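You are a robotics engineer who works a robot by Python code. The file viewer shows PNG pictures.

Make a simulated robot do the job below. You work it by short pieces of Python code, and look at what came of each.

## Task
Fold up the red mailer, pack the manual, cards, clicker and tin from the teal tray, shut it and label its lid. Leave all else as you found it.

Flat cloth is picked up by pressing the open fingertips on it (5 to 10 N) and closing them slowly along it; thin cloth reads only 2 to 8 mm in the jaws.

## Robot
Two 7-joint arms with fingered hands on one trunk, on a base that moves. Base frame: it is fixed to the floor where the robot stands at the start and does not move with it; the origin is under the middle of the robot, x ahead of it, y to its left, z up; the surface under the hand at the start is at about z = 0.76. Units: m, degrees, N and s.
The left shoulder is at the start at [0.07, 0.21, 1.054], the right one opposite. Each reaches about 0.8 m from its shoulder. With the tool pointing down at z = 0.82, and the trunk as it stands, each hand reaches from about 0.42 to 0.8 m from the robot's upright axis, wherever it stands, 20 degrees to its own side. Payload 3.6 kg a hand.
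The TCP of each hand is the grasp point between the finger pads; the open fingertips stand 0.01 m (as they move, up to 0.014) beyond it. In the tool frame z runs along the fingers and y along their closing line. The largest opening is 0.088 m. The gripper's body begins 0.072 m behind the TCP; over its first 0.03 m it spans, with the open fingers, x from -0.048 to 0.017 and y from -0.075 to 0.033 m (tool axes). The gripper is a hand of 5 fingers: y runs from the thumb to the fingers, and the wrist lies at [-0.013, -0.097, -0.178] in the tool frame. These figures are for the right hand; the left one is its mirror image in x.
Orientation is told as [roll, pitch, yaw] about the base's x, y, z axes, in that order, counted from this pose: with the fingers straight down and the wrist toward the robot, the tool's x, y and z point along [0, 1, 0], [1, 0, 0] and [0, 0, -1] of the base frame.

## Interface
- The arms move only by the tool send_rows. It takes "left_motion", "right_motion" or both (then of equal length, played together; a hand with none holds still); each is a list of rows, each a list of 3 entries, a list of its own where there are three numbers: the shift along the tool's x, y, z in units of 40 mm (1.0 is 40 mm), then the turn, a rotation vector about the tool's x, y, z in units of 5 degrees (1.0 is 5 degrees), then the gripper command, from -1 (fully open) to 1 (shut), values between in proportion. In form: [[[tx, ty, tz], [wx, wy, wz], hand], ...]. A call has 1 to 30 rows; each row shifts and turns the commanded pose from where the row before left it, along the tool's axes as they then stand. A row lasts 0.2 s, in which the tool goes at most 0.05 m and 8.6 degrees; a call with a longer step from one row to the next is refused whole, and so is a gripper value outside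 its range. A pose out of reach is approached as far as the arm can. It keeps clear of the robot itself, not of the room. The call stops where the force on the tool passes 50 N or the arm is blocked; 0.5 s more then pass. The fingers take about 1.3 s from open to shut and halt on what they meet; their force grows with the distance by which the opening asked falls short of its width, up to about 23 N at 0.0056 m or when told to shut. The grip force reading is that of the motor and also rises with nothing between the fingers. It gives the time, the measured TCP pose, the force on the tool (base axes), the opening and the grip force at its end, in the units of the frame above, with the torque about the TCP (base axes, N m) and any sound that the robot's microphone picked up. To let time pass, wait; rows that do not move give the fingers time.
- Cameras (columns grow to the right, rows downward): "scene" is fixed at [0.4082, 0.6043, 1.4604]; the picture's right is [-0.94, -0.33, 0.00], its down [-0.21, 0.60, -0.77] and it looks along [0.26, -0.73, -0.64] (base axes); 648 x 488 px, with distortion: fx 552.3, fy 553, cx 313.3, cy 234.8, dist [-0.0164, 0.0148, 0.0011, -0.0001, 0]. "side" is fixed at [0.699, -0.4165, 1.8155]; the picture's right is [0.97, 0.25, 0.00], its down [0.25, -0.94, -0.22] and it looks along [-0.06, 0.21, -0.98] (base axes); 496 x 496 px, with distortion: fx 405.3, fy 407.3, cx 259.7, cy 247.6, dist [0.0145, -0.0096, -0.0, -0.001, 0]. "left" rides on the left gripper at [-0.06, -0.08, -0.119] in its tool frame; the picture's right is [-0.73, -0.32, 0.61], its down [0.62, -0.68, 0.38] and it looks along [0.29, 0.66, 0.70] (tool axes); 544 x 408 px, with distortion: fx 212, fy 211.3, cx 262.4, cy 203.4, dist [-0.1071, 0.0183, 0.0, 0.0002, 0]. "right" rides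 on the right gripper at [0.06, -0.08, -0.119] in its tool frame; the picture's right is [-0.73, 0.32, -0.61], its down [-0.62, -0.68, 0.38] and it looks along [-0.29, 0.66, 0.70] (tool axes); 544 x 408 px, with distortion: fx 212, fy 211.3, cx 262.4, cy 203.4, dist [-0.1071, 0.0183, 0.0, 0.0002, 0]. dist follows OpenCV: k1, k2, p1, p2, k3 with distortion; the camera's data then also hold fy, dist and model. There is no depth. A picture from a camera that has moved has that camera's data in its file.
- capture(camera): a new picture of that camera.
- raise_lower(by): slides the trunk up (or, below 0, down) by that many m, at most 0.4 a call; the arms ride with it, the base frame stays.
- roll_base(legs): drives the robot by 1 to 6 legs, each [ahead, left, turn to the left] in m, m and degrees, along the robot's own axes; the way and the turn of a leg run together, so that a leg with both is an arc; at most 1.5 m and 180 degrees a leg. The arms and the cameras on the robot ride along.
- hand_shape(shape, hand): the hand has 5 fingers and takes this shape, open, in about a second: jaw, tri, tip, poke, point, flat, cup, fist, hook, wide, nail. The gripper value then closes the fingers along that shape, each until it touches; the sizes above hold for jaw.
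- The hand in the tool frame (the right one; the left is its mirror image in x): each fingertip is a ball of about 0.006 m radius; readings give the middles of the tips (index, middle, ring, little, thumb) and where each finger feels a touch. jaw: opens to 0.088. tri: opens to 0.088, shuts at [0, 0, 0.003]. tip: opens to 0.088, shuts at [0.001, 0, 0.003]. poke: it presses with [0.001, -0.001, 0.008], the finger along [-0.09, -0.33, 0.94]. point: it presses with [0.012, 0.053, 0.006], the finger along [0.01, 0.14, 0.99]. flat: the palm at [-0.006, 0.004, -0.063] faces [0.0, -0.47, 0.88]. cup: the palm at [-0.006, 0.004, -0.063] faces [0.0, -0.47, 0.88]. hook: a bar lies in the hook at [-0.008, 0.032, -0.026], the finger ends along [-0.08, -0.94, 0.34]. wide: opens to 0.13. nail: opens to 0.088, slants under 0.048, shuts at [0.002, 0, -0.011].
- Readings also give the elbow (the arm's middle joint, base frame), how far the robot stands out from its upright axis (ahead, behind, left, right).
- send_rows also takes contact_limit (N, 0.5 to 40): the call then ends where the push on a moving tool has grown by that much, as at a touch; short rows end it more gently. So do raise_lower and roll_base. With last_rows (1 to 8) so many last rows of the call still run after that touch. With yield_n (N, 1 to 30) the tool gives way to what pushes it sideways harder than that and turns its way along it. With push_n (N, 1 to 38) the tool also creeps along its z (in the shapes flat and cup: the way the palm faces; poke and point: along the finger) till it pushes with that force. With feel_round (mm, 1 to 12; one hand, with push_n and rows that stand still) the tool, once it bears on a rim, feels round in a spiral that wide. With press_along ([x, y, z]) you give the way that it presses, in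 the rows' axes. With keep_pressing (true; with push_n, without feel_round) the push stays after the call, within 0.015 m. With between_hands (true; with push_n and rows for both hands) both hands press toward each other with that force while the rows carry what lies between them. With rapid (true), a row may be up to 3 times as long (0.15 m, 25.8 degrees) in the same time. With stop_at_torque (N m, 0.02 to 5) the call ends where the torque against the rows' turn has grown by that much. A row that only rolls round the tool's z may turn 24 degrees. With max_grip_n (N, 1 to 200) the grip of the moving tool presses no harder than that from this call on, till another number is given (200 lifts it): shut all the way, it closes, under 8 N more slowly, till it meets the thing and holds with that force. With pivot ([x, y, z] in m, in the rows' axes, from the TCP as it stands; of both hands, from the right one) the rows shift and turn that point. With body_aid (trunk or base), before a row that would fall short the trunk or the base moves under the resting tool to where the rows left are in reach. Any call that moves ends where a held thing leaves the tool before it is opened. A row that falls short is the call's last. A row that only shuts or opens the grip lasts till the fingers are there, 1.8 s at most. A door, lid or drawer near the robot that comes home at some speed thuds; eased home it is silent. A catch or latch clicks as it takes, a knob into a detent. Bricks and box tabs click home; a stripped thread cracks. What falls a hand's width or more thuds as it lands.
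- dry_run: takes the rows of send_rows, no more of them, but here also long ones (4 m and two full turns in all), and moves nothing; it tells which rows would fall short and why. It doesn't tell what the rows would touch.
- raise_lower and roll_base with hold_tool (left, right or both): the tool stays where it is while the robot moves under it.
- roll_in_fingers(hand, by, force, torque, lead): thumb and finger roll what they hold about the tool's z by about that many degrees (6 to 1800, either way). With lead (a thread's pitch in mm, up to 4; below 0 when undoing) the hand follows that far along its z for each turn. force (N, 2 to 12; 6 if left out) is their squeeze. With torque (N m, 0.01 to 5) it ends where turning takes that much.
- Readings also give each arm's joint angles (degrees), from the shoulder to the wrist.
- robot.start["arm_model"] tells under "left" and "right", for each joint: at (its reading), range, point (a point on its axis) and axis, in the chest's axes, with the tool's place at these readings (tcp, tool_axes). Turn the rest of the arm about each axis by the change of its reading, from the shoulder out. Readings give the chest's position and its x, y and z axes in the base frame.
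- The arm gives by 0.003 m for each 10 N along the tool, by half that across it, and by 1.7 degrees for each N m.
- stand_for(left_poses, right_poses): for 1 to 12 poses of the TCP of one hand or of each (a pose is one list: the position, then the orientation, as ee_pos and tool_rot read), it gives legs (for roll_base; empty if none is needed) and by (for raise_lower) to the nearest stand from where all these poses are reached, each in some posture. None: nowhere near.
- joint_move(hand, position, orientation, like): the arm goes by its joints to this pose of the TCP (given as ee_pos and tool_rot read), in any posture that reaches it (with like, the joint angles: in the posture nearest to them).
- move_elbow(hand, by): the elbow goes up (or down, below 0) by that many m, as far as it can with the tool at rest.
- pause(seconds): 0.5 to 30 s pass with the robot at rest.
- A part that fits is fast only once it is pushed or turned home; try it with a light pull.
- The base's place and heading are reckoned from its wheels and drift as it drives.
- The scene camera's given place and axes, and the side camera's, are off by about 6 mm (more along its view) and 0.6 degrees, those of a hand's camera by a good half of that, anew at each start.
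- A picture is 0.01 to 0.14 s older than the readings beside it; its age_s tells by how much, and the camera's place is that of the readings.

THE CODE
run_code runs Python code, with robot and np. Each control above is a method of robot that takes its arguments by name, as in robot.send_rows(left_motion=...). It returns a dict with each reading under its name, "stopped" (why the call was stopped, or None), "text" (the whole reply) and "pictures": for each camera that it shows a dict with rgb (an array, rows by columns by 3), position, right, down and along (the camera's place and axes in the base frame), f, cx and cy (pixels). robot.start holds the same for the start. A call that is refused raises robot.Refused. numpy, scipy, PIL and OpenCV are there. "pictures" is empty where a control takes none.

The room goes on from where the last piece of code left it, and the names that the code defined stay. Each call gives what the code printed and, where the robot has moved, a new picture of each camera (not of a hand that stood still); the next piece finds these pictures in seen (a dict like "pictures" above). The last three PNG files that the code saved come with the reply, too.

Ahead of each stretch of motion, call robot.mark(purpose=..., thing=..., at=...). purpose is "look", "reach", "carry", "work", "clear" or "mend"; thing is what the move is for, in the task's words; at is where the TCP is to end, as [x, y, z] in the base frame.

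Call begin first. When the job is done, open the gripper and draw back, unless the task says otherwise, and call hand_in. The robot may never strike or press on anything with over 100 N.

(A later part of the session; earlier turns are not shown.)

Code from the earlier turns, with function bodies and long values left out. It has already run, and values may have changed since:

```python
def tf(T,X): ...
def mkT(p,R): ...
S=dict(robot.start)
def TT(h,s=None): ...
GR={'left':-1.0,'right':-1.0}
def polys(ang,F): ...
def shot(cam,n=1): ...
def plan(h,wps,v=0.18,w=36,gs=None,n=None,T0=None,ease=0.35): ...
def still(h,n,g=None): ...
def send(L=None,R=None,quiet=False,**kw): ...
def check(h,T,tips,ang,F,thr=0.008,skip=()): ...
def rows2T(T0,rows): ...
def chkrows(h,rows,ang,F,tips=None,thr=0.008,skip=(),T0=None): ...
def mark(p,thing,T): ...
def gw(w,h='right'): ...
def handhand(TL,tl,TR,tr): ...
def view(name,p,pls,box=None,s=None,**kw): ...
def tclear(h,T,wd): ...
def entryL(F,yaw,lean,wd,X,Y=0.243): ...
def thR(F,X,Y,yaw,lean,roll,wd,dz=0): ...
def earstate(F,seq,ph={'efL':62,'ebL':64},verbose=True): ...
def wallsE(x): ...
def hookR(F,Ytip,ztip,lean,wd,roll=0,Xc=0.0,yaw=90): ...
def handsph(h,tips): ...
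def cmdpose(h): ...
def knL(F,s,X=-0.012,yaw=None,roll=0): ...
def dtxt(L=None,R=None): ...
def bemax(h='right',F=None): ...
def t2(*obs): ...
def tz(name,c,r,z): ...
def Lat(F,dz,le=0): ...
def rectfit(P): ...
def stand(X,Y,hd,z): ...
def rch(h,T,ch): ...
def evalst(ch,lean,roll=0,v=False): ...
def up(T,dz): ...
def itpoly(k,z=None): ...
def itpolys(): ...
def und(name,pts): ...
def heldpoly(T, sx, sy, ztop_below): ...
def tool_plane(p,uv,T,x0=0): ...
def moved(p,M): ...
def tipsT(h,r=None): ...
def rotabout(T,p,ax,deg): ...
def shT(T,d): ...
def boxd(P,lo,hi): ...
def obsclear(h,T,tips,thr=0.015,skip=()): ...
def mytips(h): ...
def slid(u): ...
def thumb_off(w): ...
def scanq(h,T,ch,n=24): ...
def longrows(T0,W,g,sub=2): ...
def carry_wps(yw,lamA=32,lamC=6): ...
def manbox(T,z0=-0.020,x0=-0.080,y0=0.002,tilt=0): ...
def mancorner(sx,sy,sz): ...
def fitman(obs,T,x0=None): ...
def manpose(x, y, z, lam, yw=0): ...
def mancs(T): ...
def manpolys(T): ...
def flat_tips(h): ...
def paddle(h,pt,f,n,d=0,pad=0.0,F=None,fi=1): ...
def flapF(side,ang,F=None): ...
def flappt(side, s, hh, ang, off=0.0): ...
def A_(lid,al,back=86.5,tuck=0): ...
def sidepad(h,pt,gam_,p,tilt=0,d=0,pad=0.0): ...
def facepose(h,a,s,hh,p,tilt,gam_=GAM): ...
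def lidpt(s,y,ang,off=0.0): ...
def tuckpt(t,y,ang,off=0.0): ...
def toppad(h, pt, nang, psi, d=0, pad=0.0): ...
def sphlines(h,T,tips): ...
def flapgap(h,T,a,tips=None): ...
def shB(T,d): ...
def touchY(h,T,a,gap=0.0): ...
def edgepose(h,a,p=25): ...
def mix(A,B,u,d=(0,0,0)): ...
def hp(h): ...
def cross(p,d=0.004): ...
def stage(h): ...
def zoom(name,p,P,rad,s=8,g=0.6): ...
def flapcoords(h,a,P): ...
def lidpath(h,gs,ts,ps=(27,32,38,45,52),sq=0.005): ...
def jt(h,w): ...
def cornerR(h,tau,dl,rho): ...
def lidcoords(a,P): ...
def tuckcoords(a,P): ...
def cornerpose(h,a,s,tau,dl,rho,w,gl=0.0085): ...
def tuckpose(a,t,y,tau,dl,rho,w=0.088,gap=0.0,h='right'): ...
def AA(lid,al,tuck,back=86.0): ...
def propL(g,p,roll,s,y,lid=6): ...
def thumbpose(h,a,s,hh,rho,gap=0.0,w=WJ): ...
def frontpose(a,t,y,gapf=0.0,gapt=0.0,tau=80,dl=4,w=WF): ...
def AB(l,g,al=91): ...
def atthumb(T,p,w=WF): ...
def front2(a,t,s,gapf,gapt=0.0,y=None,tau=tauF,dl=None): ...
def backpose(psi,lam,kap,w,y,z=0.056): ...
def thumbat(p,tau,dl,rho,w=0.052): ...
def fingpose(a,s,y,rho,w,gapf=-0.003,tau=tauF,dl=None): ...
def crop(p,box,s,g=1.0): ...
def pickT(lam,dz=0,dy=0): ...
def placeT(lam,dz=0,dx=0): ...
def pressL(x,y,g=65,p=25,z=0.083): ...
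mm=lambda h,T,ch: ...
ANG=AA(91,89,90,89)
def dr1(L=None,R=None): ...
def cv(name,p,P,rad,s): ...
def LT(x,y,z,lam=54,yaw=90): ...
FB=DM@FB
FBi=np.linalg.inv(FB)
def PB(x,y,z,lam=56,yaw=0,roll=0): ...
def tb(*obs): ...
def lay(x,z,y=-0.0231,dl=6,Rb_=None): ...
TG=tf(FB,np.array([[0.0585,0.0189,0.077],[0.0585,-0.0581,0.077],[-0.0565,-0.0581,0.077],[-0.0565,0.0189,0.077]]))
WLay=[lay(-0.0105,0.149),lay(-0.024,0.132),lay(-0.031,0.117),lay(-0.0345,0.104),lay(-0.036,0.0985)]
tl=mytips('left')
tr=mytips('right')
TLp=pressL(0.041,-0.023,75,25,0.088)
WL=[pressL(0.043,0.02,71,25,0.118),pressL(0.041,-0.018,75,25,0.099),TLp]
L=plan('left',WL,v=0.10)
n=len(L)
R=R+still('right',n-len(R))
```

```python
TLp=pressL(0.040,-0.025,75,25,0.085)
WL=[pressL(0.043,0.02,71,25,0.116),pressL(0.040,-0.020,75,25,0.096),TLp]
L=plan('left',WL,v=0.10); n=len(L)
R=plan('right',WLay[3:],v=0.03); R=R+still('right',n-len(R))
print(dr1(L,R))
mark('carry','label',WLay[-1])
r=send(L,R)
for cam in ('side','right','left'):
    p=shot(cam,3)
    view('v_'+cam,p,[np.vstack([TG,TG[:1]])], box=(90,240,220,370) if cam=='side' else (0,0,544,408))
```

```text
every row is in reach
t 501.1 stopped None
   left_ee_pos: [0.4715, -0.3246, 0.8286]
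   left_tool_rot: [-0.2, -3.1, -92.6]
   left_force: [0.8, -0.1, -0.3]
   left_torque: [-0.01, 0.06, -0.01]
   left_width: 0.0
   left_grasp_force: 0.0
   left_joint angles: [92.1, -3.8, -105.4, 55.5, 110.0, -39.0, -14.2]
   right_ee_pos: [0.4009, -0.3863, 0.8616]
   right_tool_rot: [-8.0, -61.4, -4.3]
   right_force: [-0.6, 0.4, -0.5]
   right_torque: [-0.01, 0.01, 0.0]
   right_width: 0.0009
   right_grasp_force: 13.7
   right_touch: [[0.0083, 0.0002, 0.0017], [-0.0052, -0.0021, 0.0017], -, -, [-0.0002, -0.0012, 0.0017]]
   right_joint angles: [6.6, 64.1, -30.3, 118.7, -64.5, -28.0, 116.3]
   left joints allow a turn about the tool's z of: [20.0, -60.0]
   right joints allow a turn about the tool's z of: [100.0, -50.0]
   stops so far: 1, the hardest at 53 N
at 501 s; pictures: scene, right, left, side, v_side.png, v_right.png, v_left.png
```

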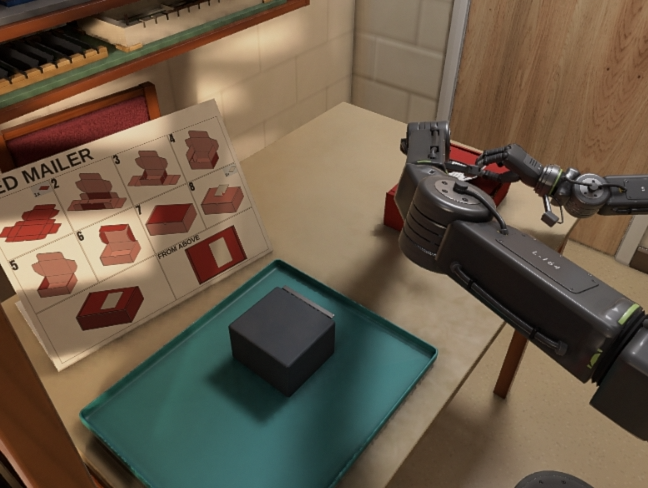

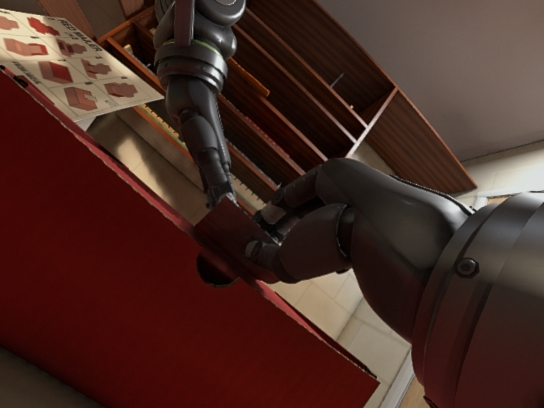

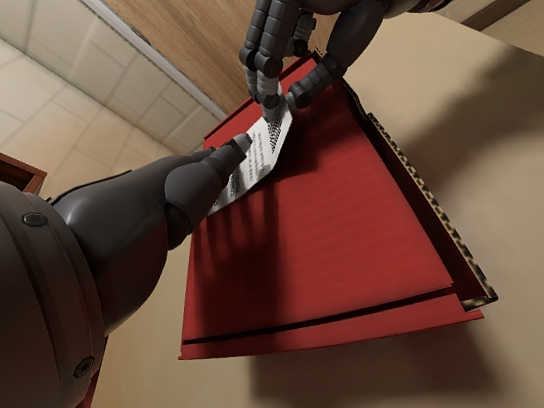

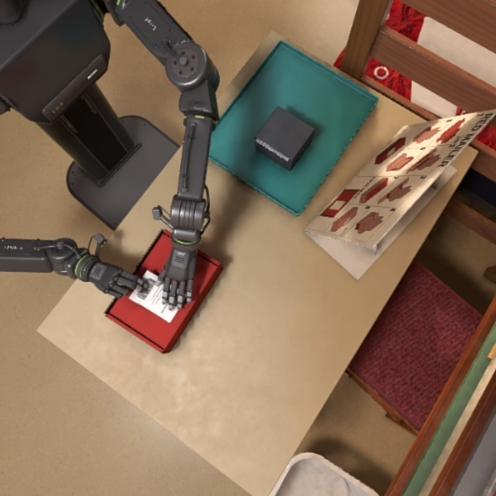

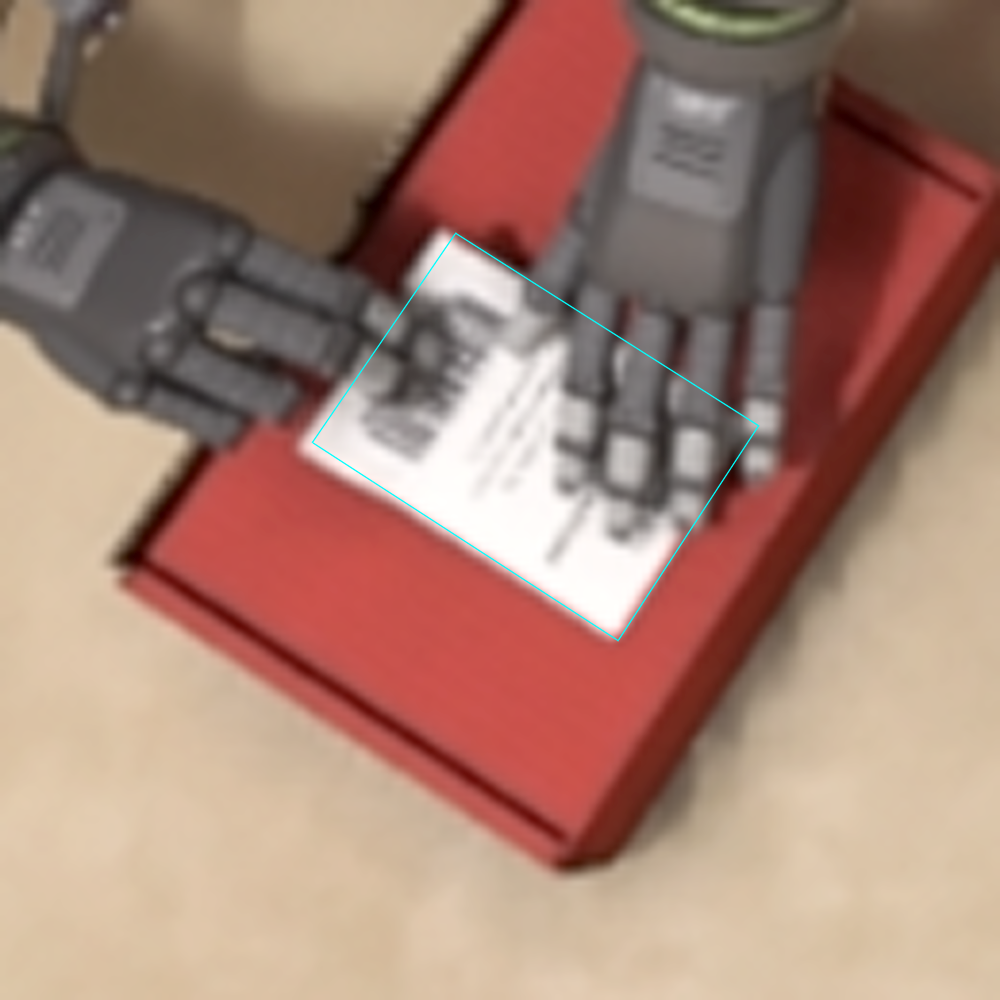

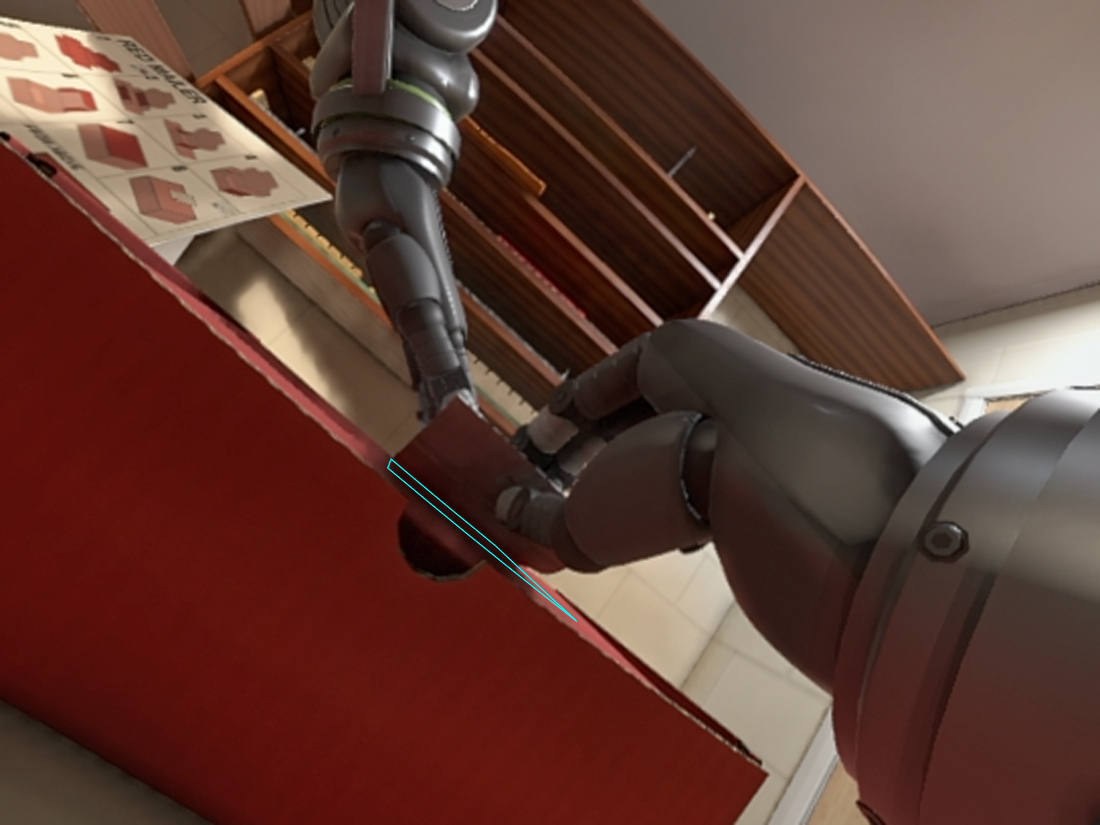

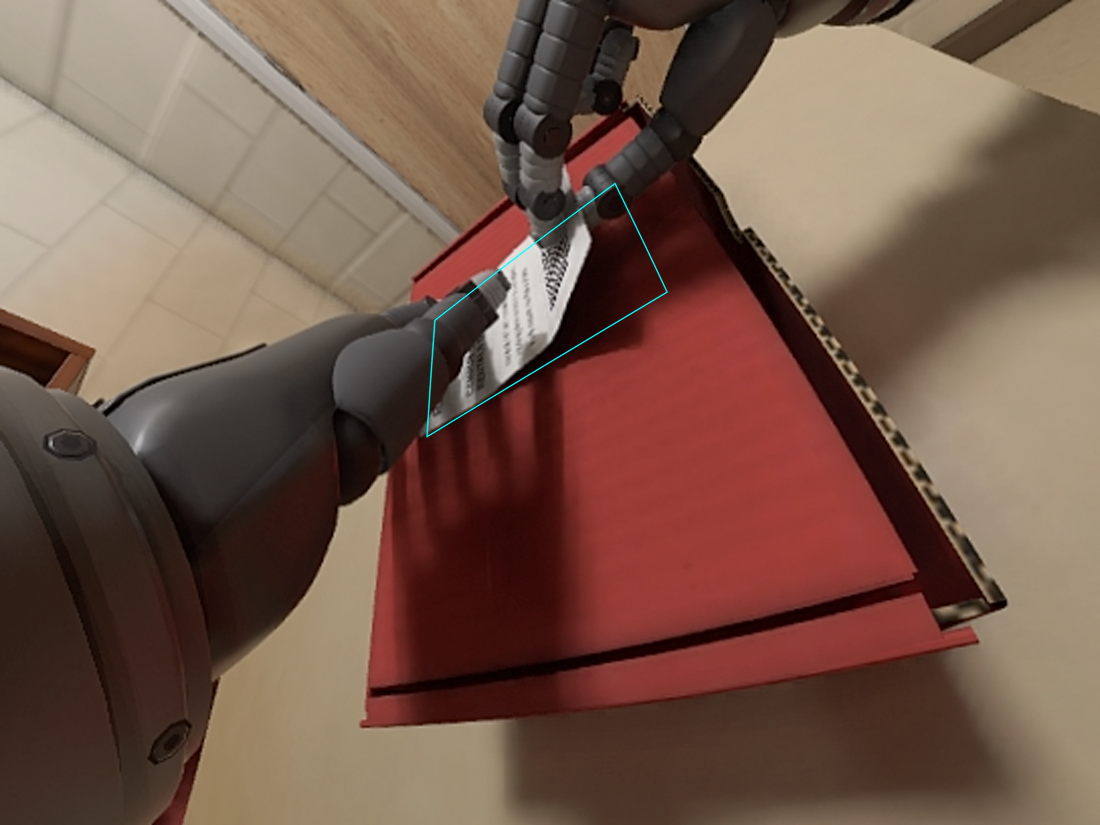

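```python
Tt=pressL(0.040,-0.025,75,25,0.079)
mark('work','label',Tt)
L=plan('left',[Tt],n=2,ease=0)+still('left',5)
r=send(L,None,push_n=5,press_along=list(TT('left')[:3,:3].T@np.array([0,0,-1.])),keep_pressing=True)
print(tf(FBi,hp('left')).round(4))
for cam in ('side','right','left'):
    p=shot(cam,3)
    view('v_'+cam,p,[np.vstack([TG,TG[:1]])], box=(90,240,220,370) if cam=='side' else (100,30,400,330))
```

```text
code15:12: RuntimeWarning: divide by zero encountered in divide
  u=np.where(t<e,t*t/(2*e),np.where(t>tot-e,s[-1]-(tot-t)**2/(2*e),t-e/2)); u=np.clip(u,0,s[-1])
code15:12: RuntimeWarning: invalid value encountered in divide
  u=np.where(t<e,t*t/(2*e),np.where(t>tot-e,s[-1]-(tot-t)**2/(2*e),t-e/2)); u=np.clip(u,0,s[-1])
t 503.2 stopped None
   left_ee_pos: [0.4703, -0.3239, 0.821]
   left_tool_rot: [0.4, -3.8, -92.1]
   left_force: [-1.6, -0.2, 4.5]
   left_mean force: [-0.38, 0.06, 4.09]
   left_still pressing with: 5
   left_torque: [-0.37, -0.04, -0.04]
   left_width: 0.0807
   left_grasp_force: 0.0
   left_touch: [-, [0.0093, 0.0901, -0.0137], [0.027, 0.081, -0.015], -, -]
   left_joint angles: [91.5, -3.3, -106.1, 56.7, 108.3, -36.9, -12.6]
   right_force: [0.5, 1.2, 0.4]
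   left joints allow a turn about the tool's z of: [30.0, -60.0]
   stops so far: 1, the hardest at 53 N
[[ 0.0203 -0.0205  0.0841]
 [ 0.041  -0.0252  0.083 ]
 [ 0.056  -0.0135  0.0826]
 [ 0.0694  0.0115  0.0925]
 [-0.012   0.004   0.1   ]]
at 503 s; pictures: scene, left, side, v_side.png, v_right.png, v_left.png
```

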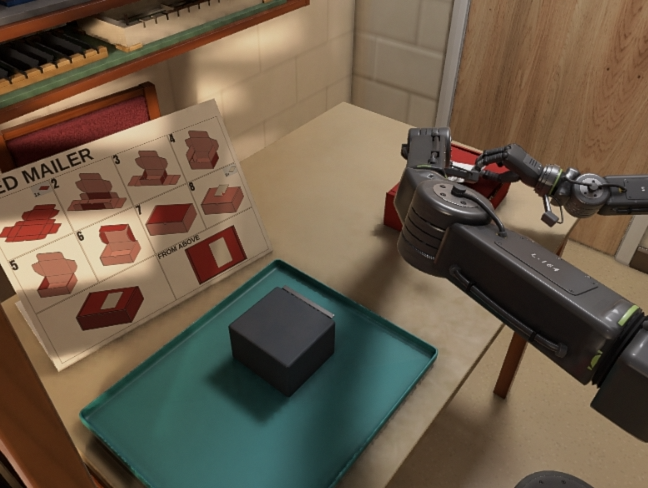

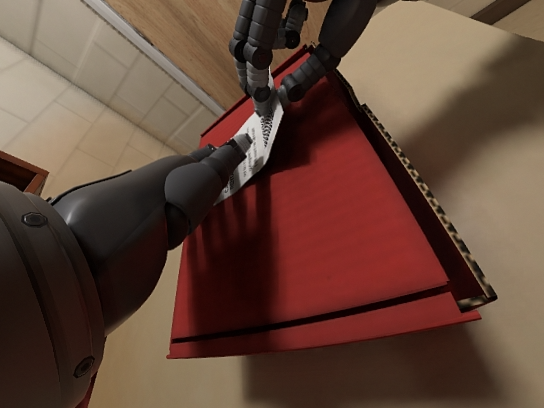

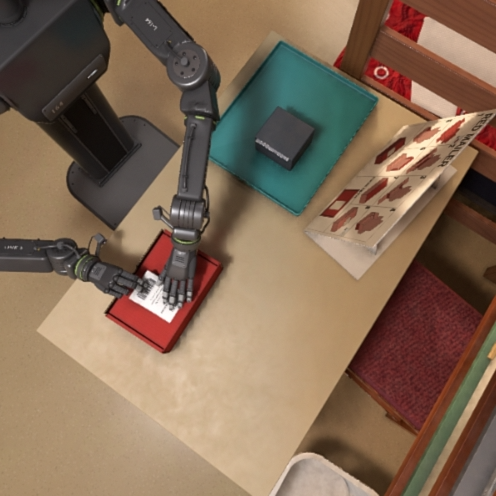

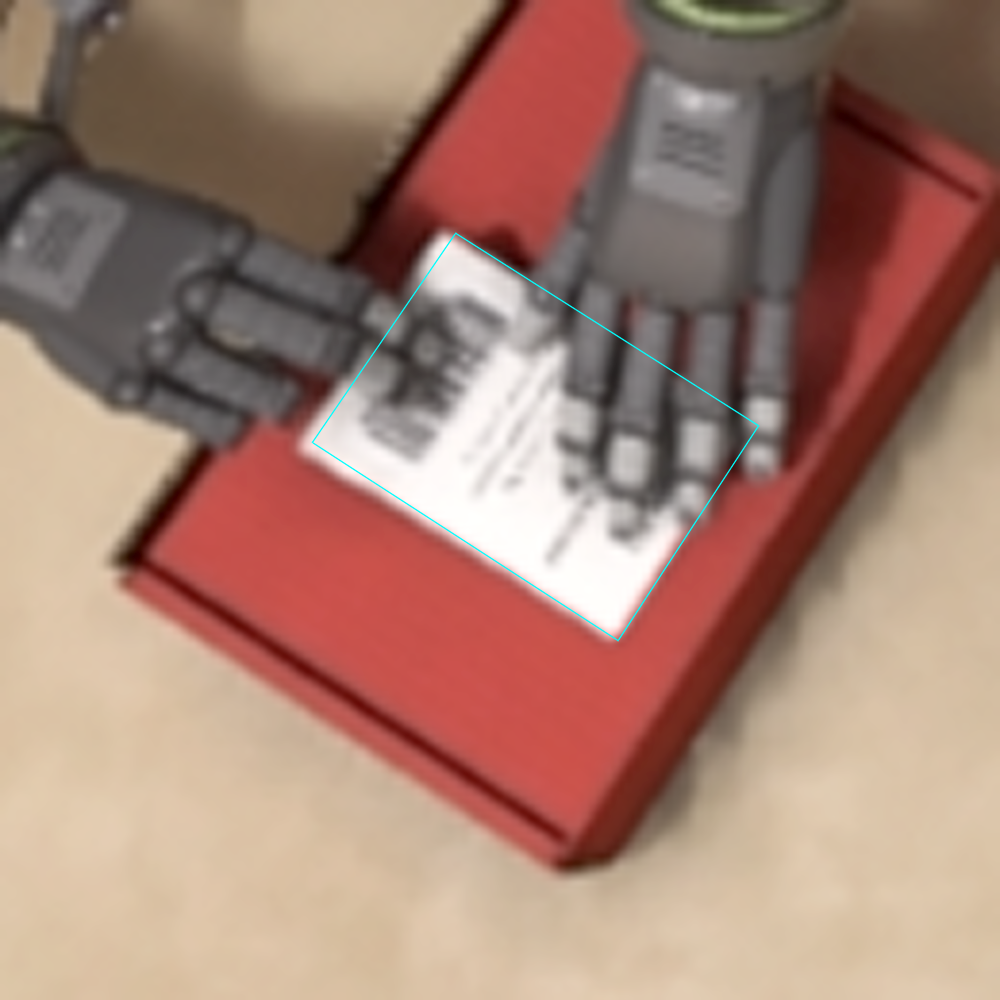

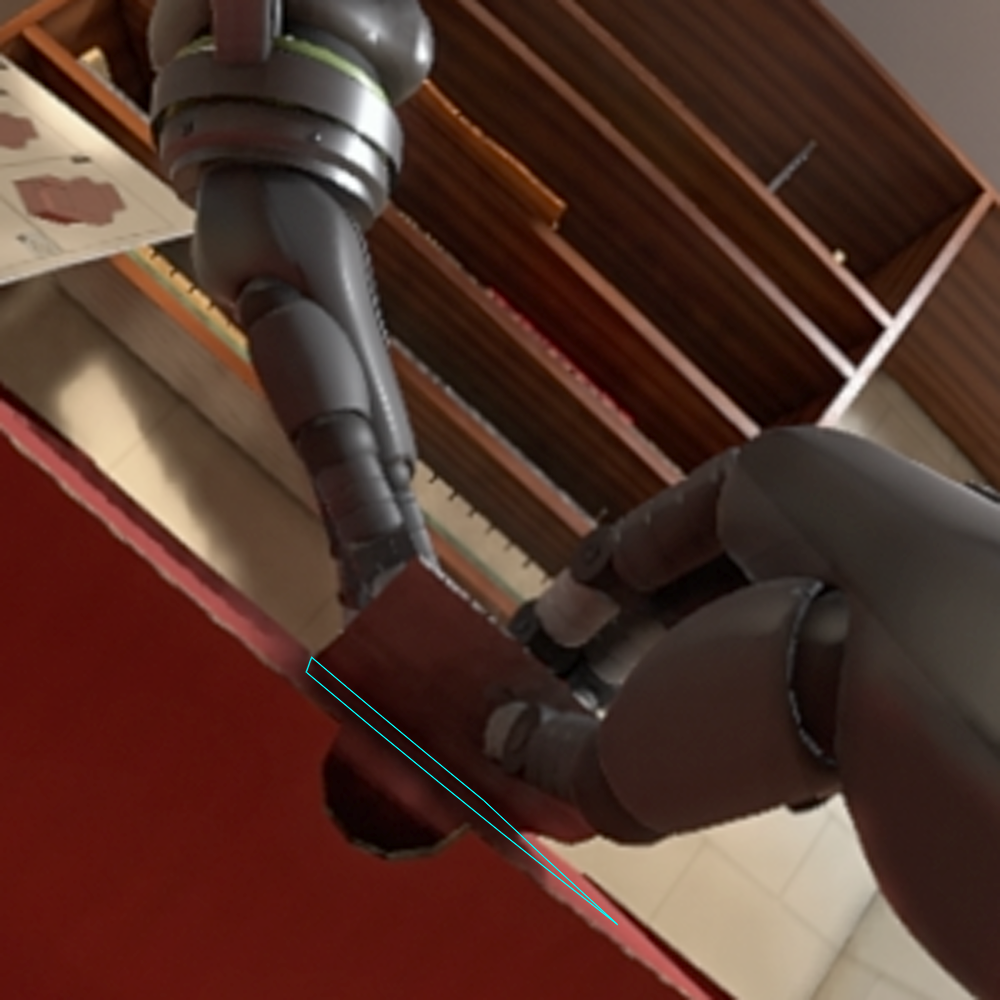

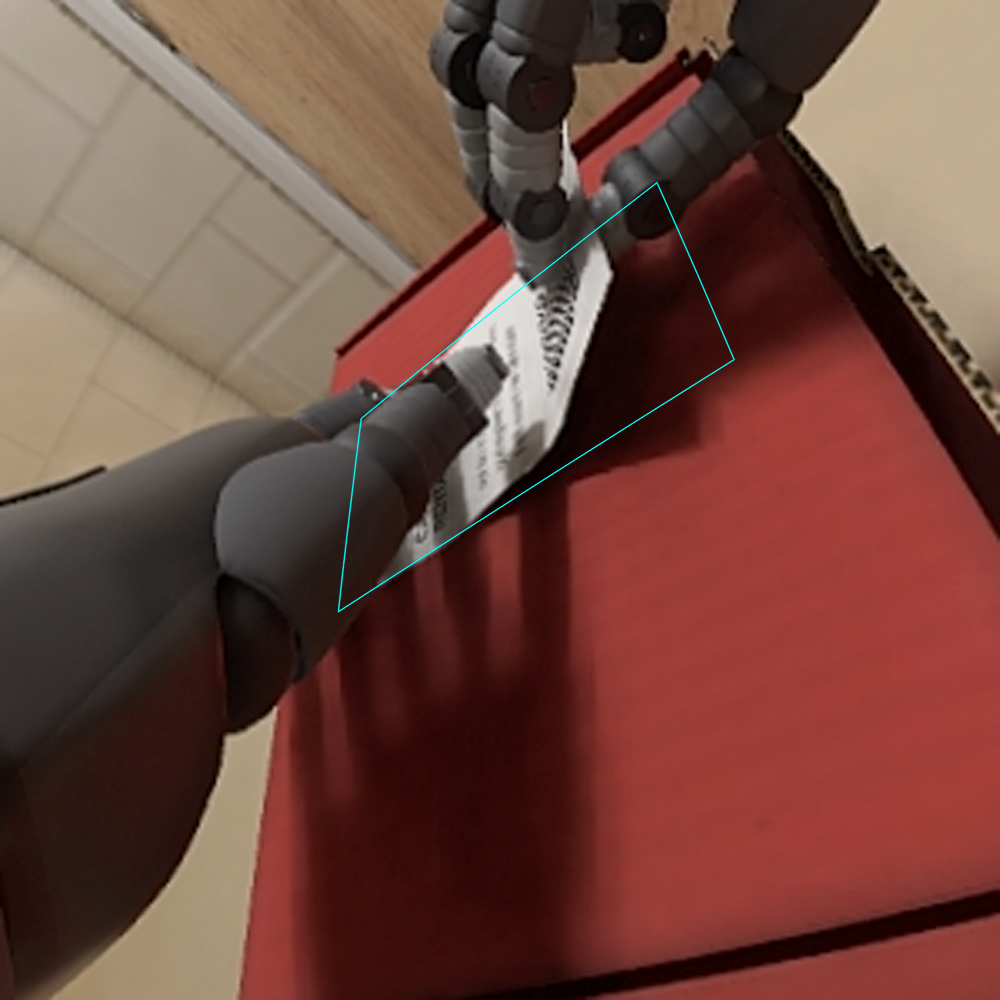

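```python
TR0=TT('right'); Rbx=FB[:3,:3].T@TR0[:3,:3]; print(Rbx.round(3)); print(tf(FBi,hp('right')).round(4))
def holdR(x,y,z,p=55,g=15):
    p_,g_=np.radians([p,g]); zz=np.array([np.cos(p_)*np.cos(g_),np.cos(p_)*np.sin(g_),-np.sin(p_)]); yy=np.array([np.sin(p_)*np.cos(g_),np.sin(p_)*np.sin(g_),np.cos(p_)])
    R=FB[:3,:3]@np.c_[np.cross(yy,zz),yy,zz]
    return mkT(tf(FB,np.array([x,y,z]))-R@np.array([0,-0.007,0.003]),R)
trc=mytips('right')
for p_ in (45,55,65,75):
  for g_ in (0,15,30):
    T=holdR(-0.05,-0.10,0.083,p_,g_)
    W=[lay(-0.042,0.103),lay(-0.075,0.115),holdR(-0.06,-0.095,0.105,p_,g_),T]
    R=plan('right',W,v=0.12)
    d=robot.dry_run(right_motion=R)
    print(p_,g_,len(R),d['text'].split('\n')[0][:100], check('right',T,trc,ANG,FB,0.006), handhand(pressL(-0.036,-0.052,75,25,0.079),tl,T,trc))
```

```text
[[-0.106  0.466  0.878]
 [ 0.992  0.109  0.061]
 [-0.067  0.878 -0.474]]
[[-0.0357 -0.0148  0.1009]
 [-0.034  -0.0294  0.0995]
 [-0.0864 -0.0474  0.1223]
 [-0.0889 -0.0577  0.1252]
 [-0.0398 -0.0221  0.0938]]
45 0 8 every row is in reach {'lid': ('thumb', 1), 'dustR': ('middle', 6)} (30, 'middle', 'index')
45 15 8 every row is in reach {'lid': ('thumb', 1)} (29, 'middle', 'index')
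45 30 9 every row is in reach {'lid': ('thumb', 1)} (28, 'middle', 'index')
55 0 9 every row is in reach {'lid': ('thumb', 1), 'dustR': ('middle', 4)} (29, 'middle', 'index')
55 15 9 every row is in reach {'lid': ('thumb', 1), 'dustR': ('middle', 6)} (28, 'middle', 'index')
55 30 10 every row is in reach {'lid': ('thumb', 1)} (27, 'middle', 'index')
65 0 10 every row is in reach {'lid': ('thumb', 1), 'dustR': ('middle', 3), 'topR': ('middle', 6), 'inR': ('middle', 6)} (29, 'middle', 'index')
65 15 10 every row is in reach {'lid': ('thumb', 1), 'dustR': ('middle', 5)} (27, 'middle', 'index')
65 30 11 every row is in reach {'lid': ('thumb', 1)} (26, 'middle', 'index')
75 0 12 every row is in reach {'lid': ('thumb', 0), 'dustR': ('middle', 2), 'topR': ('middle', 5), 'inR': ('middle', 5)} (29, 'middle', 'index')
75 15 12 every row is in reach {'lid': ('thumb', 0), 'dustR': ('middle', 4)} (26, 'middle', 'index')
75 30 12 every row is in reach {'lid': ('thumb', 0), 'dustR': ('middle', 6)} (25, 'middle', 'index')
at 503 s; pictures: scene, side
```

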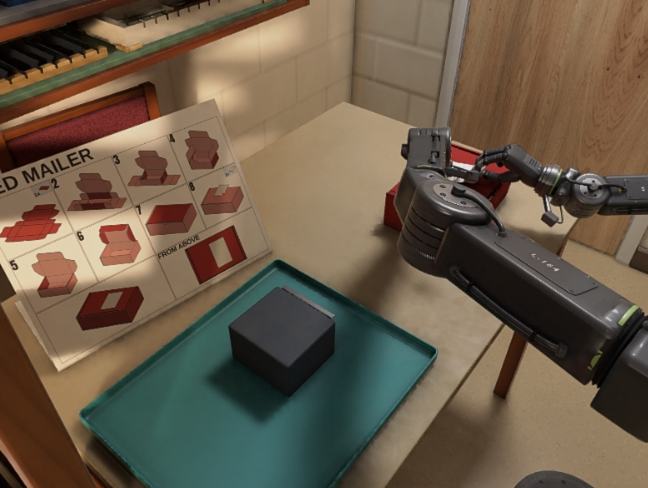

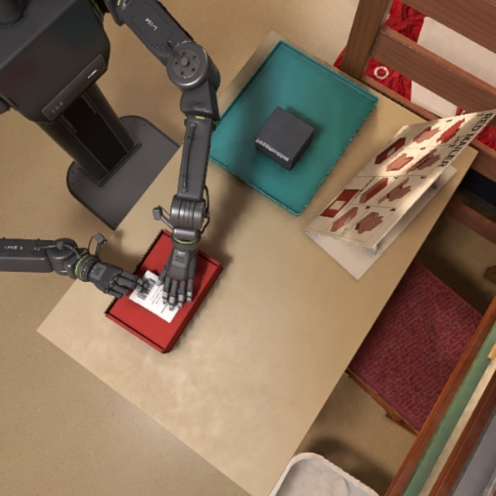

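```python
g14=gw(0.014,'right'); print(g14)
Ta=lay(-0.036,0.1015); Tb=lay(-0.075,0.112)
R=plan('right',[Ta],n=2); R=[[a,b,g14] for a,b,_ in R]+[[[0,0,0],[0,0,0],g14]]
R2=plan('right',[lay(-0.052,0.104),Tb],v=0.05,T0=Ta); R+=[[a,b,g14] for a,b,_ in R2]
print(len(R),dr1(None,R)); chkrows('right',R,ANG,FB,thr=0.004)
mark('clear','label',Tb)
r=send(None,R)
for cam in ('side','right','left'):
    p=shot(cam,3)
    view('v_'+cam,p,[np.vstack([TG,TG[:1]])], box=(90,240,220,370) if cam=='side' else (100,30,400,330))
```

```text
0.6818181818181818
9 every row is in reach
  chk right 0 {'lid': ('thumb', 3)}
t 505.8 stopped None
   left_force: [-2.2, -0.9, 5.3]
   right_ee_pos: [0.364, -0.3757, 0.8766]
   right_tool_rot: [-6.9, -61.2, -4.7]
   right_force: [0.1, -0.3, 0.5]
   right_torque: [-0.04, 0.01, -0.02]
   right_width: 0.0153
   right_grasp_force: 0.0
   right_joint angles: [-1.5, 73.7, -27.1, 126.4, -65.4, -34.5, 122.1]
   right joints allow a turn about the tool's z of: [100.0, -40.0]
   stops so far: 1, the hardest at 53 N
at 506 s; pictures: scene, right, left, side, v_side.png, v_right.png, v_left.png
```

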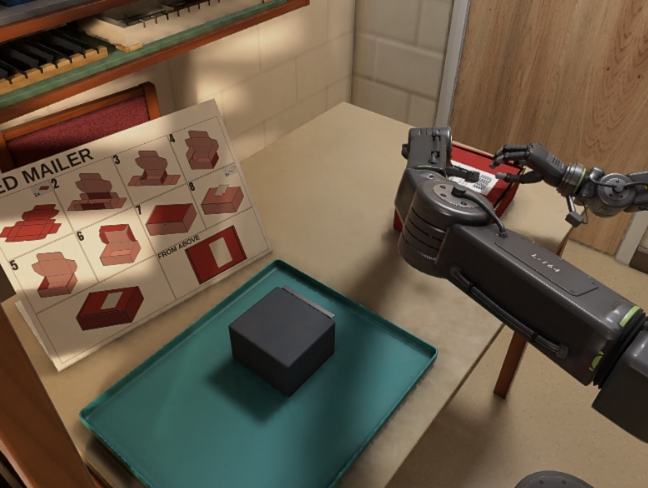

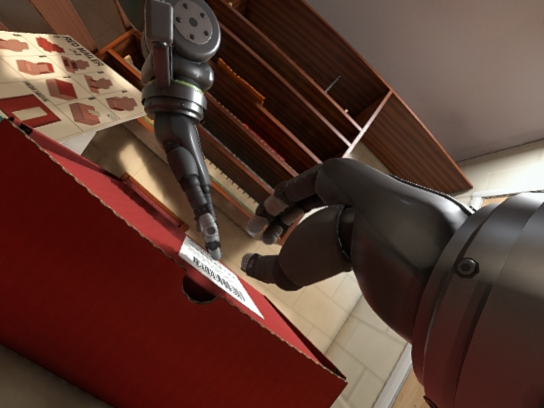

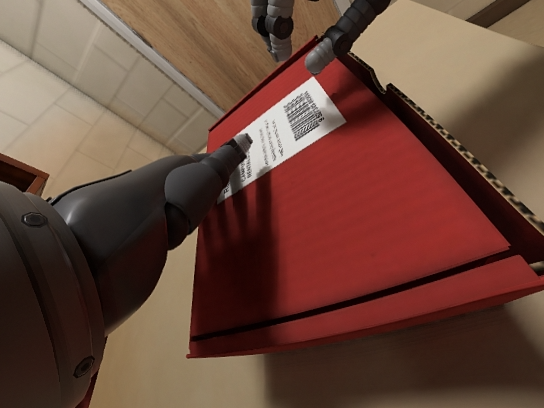

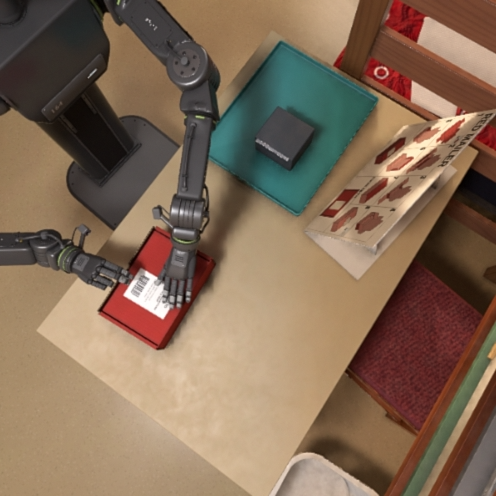

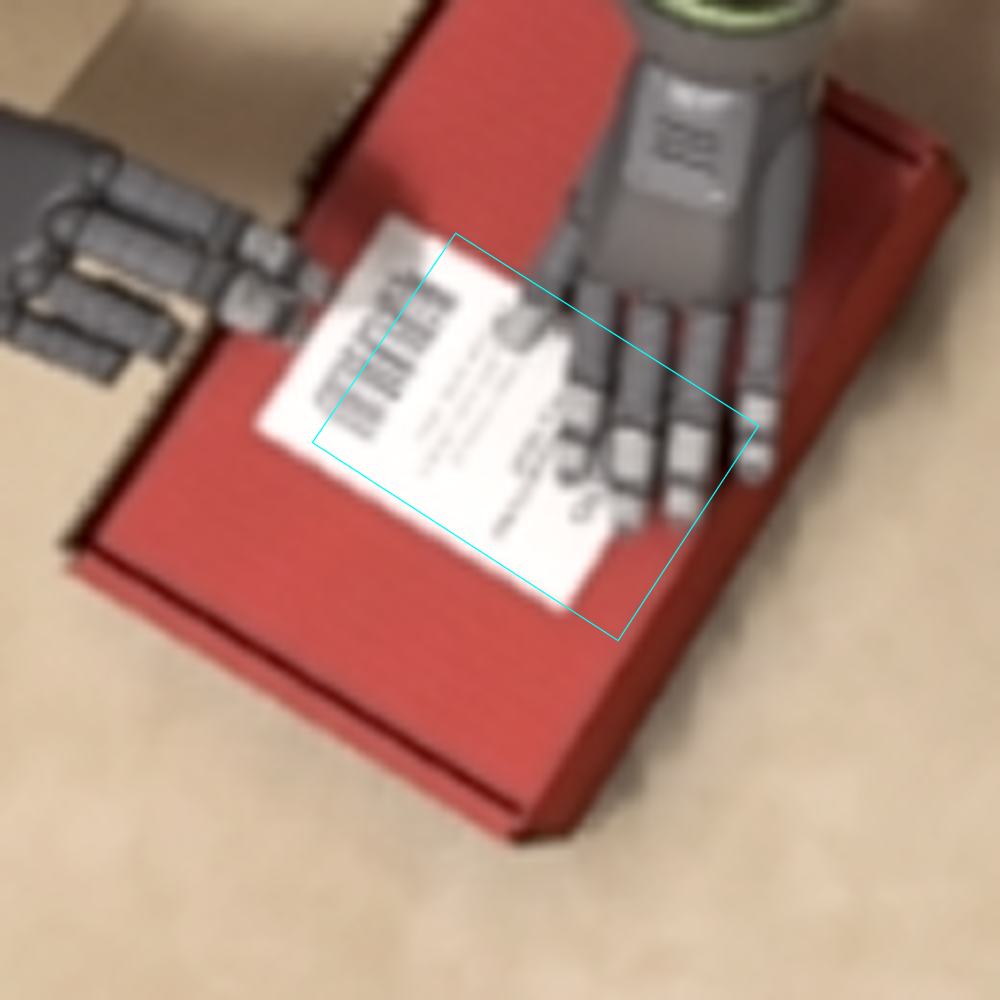

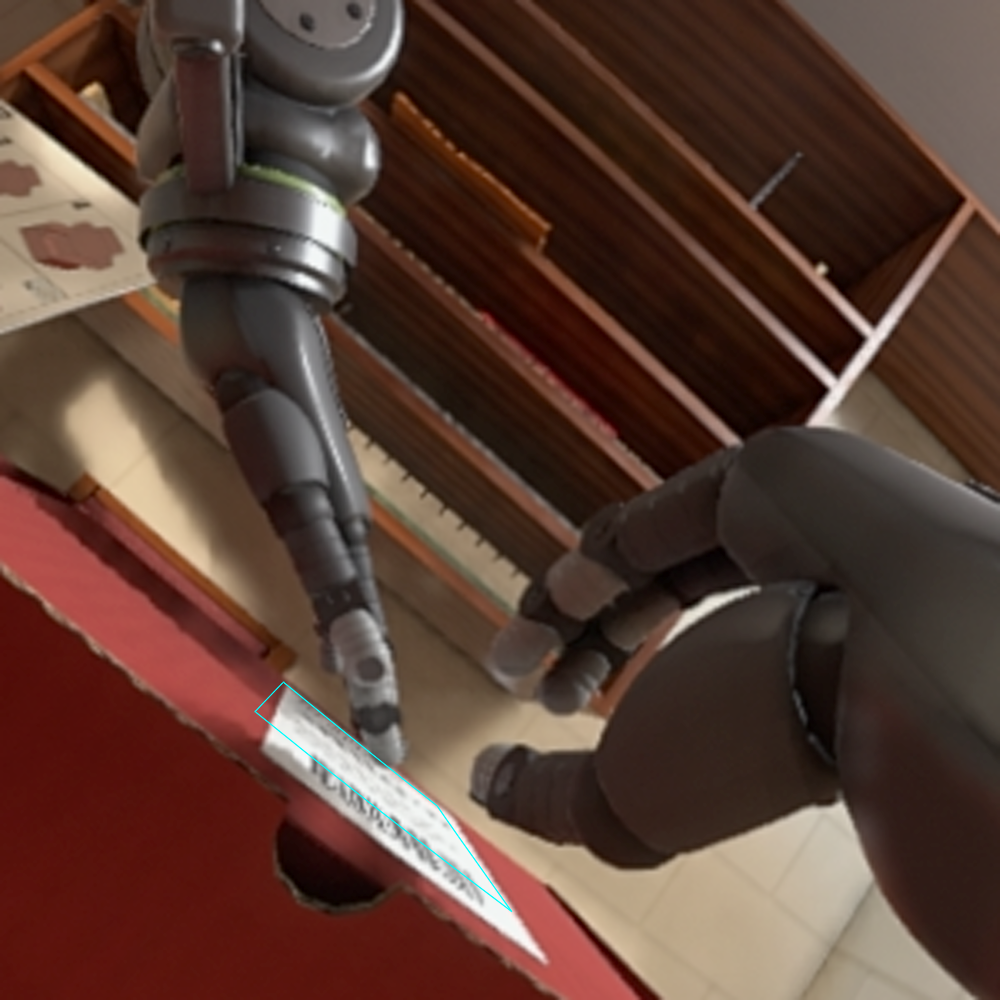

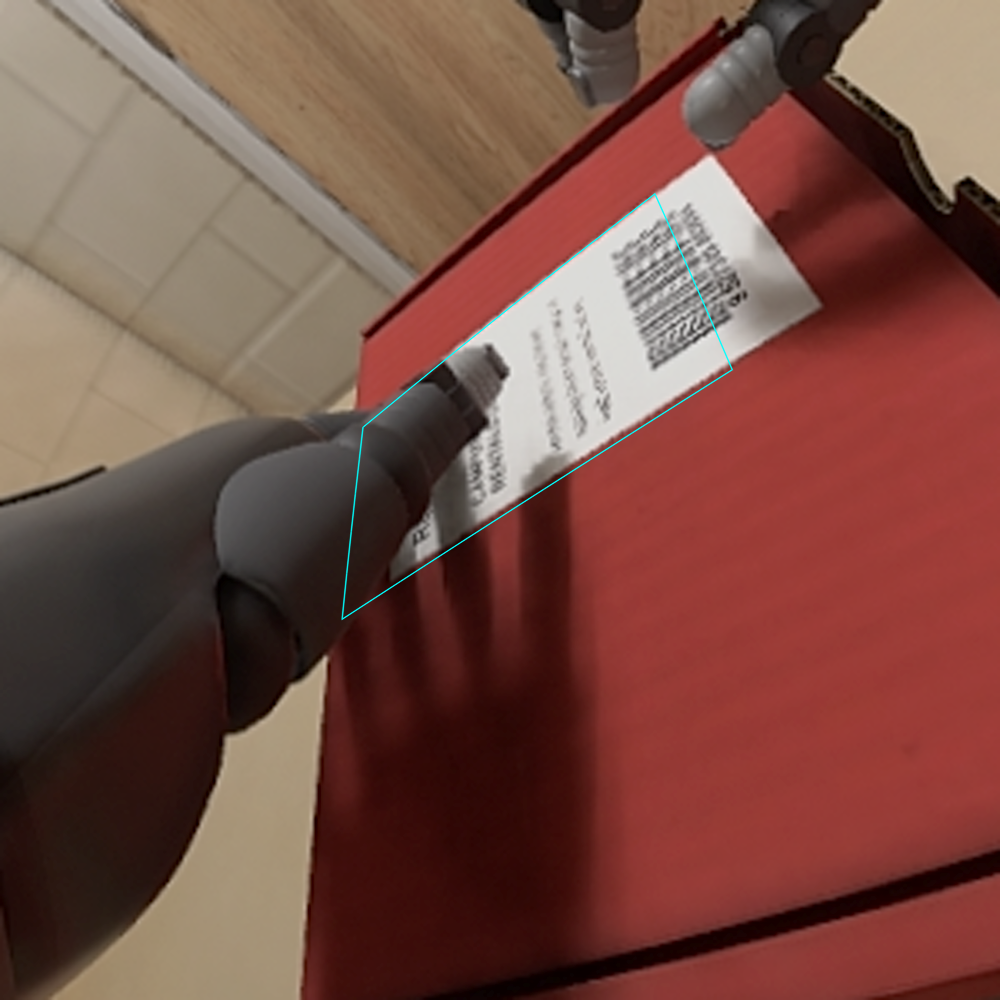

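```python
FB_old=FB.copy()
pL=shot('left',4); pS=shot('side',4); pR=shot('right',4)
Fn=FB@mkT(np.array([-0.02,0,0]),np.eye(3))
Pn=polys(ANG,Fn); keep=[Pn[k] for k in ('lid','front','topL','topR','back')]
view('a',pL,keep,box=(150,20,544,380)); view('b',pS,keep,box=(85,215,230,360)); view('c',pR,keep,box=(0,100,380,408))
```

```text
at 506 s; pictures: a.png, b.png, c.png
```

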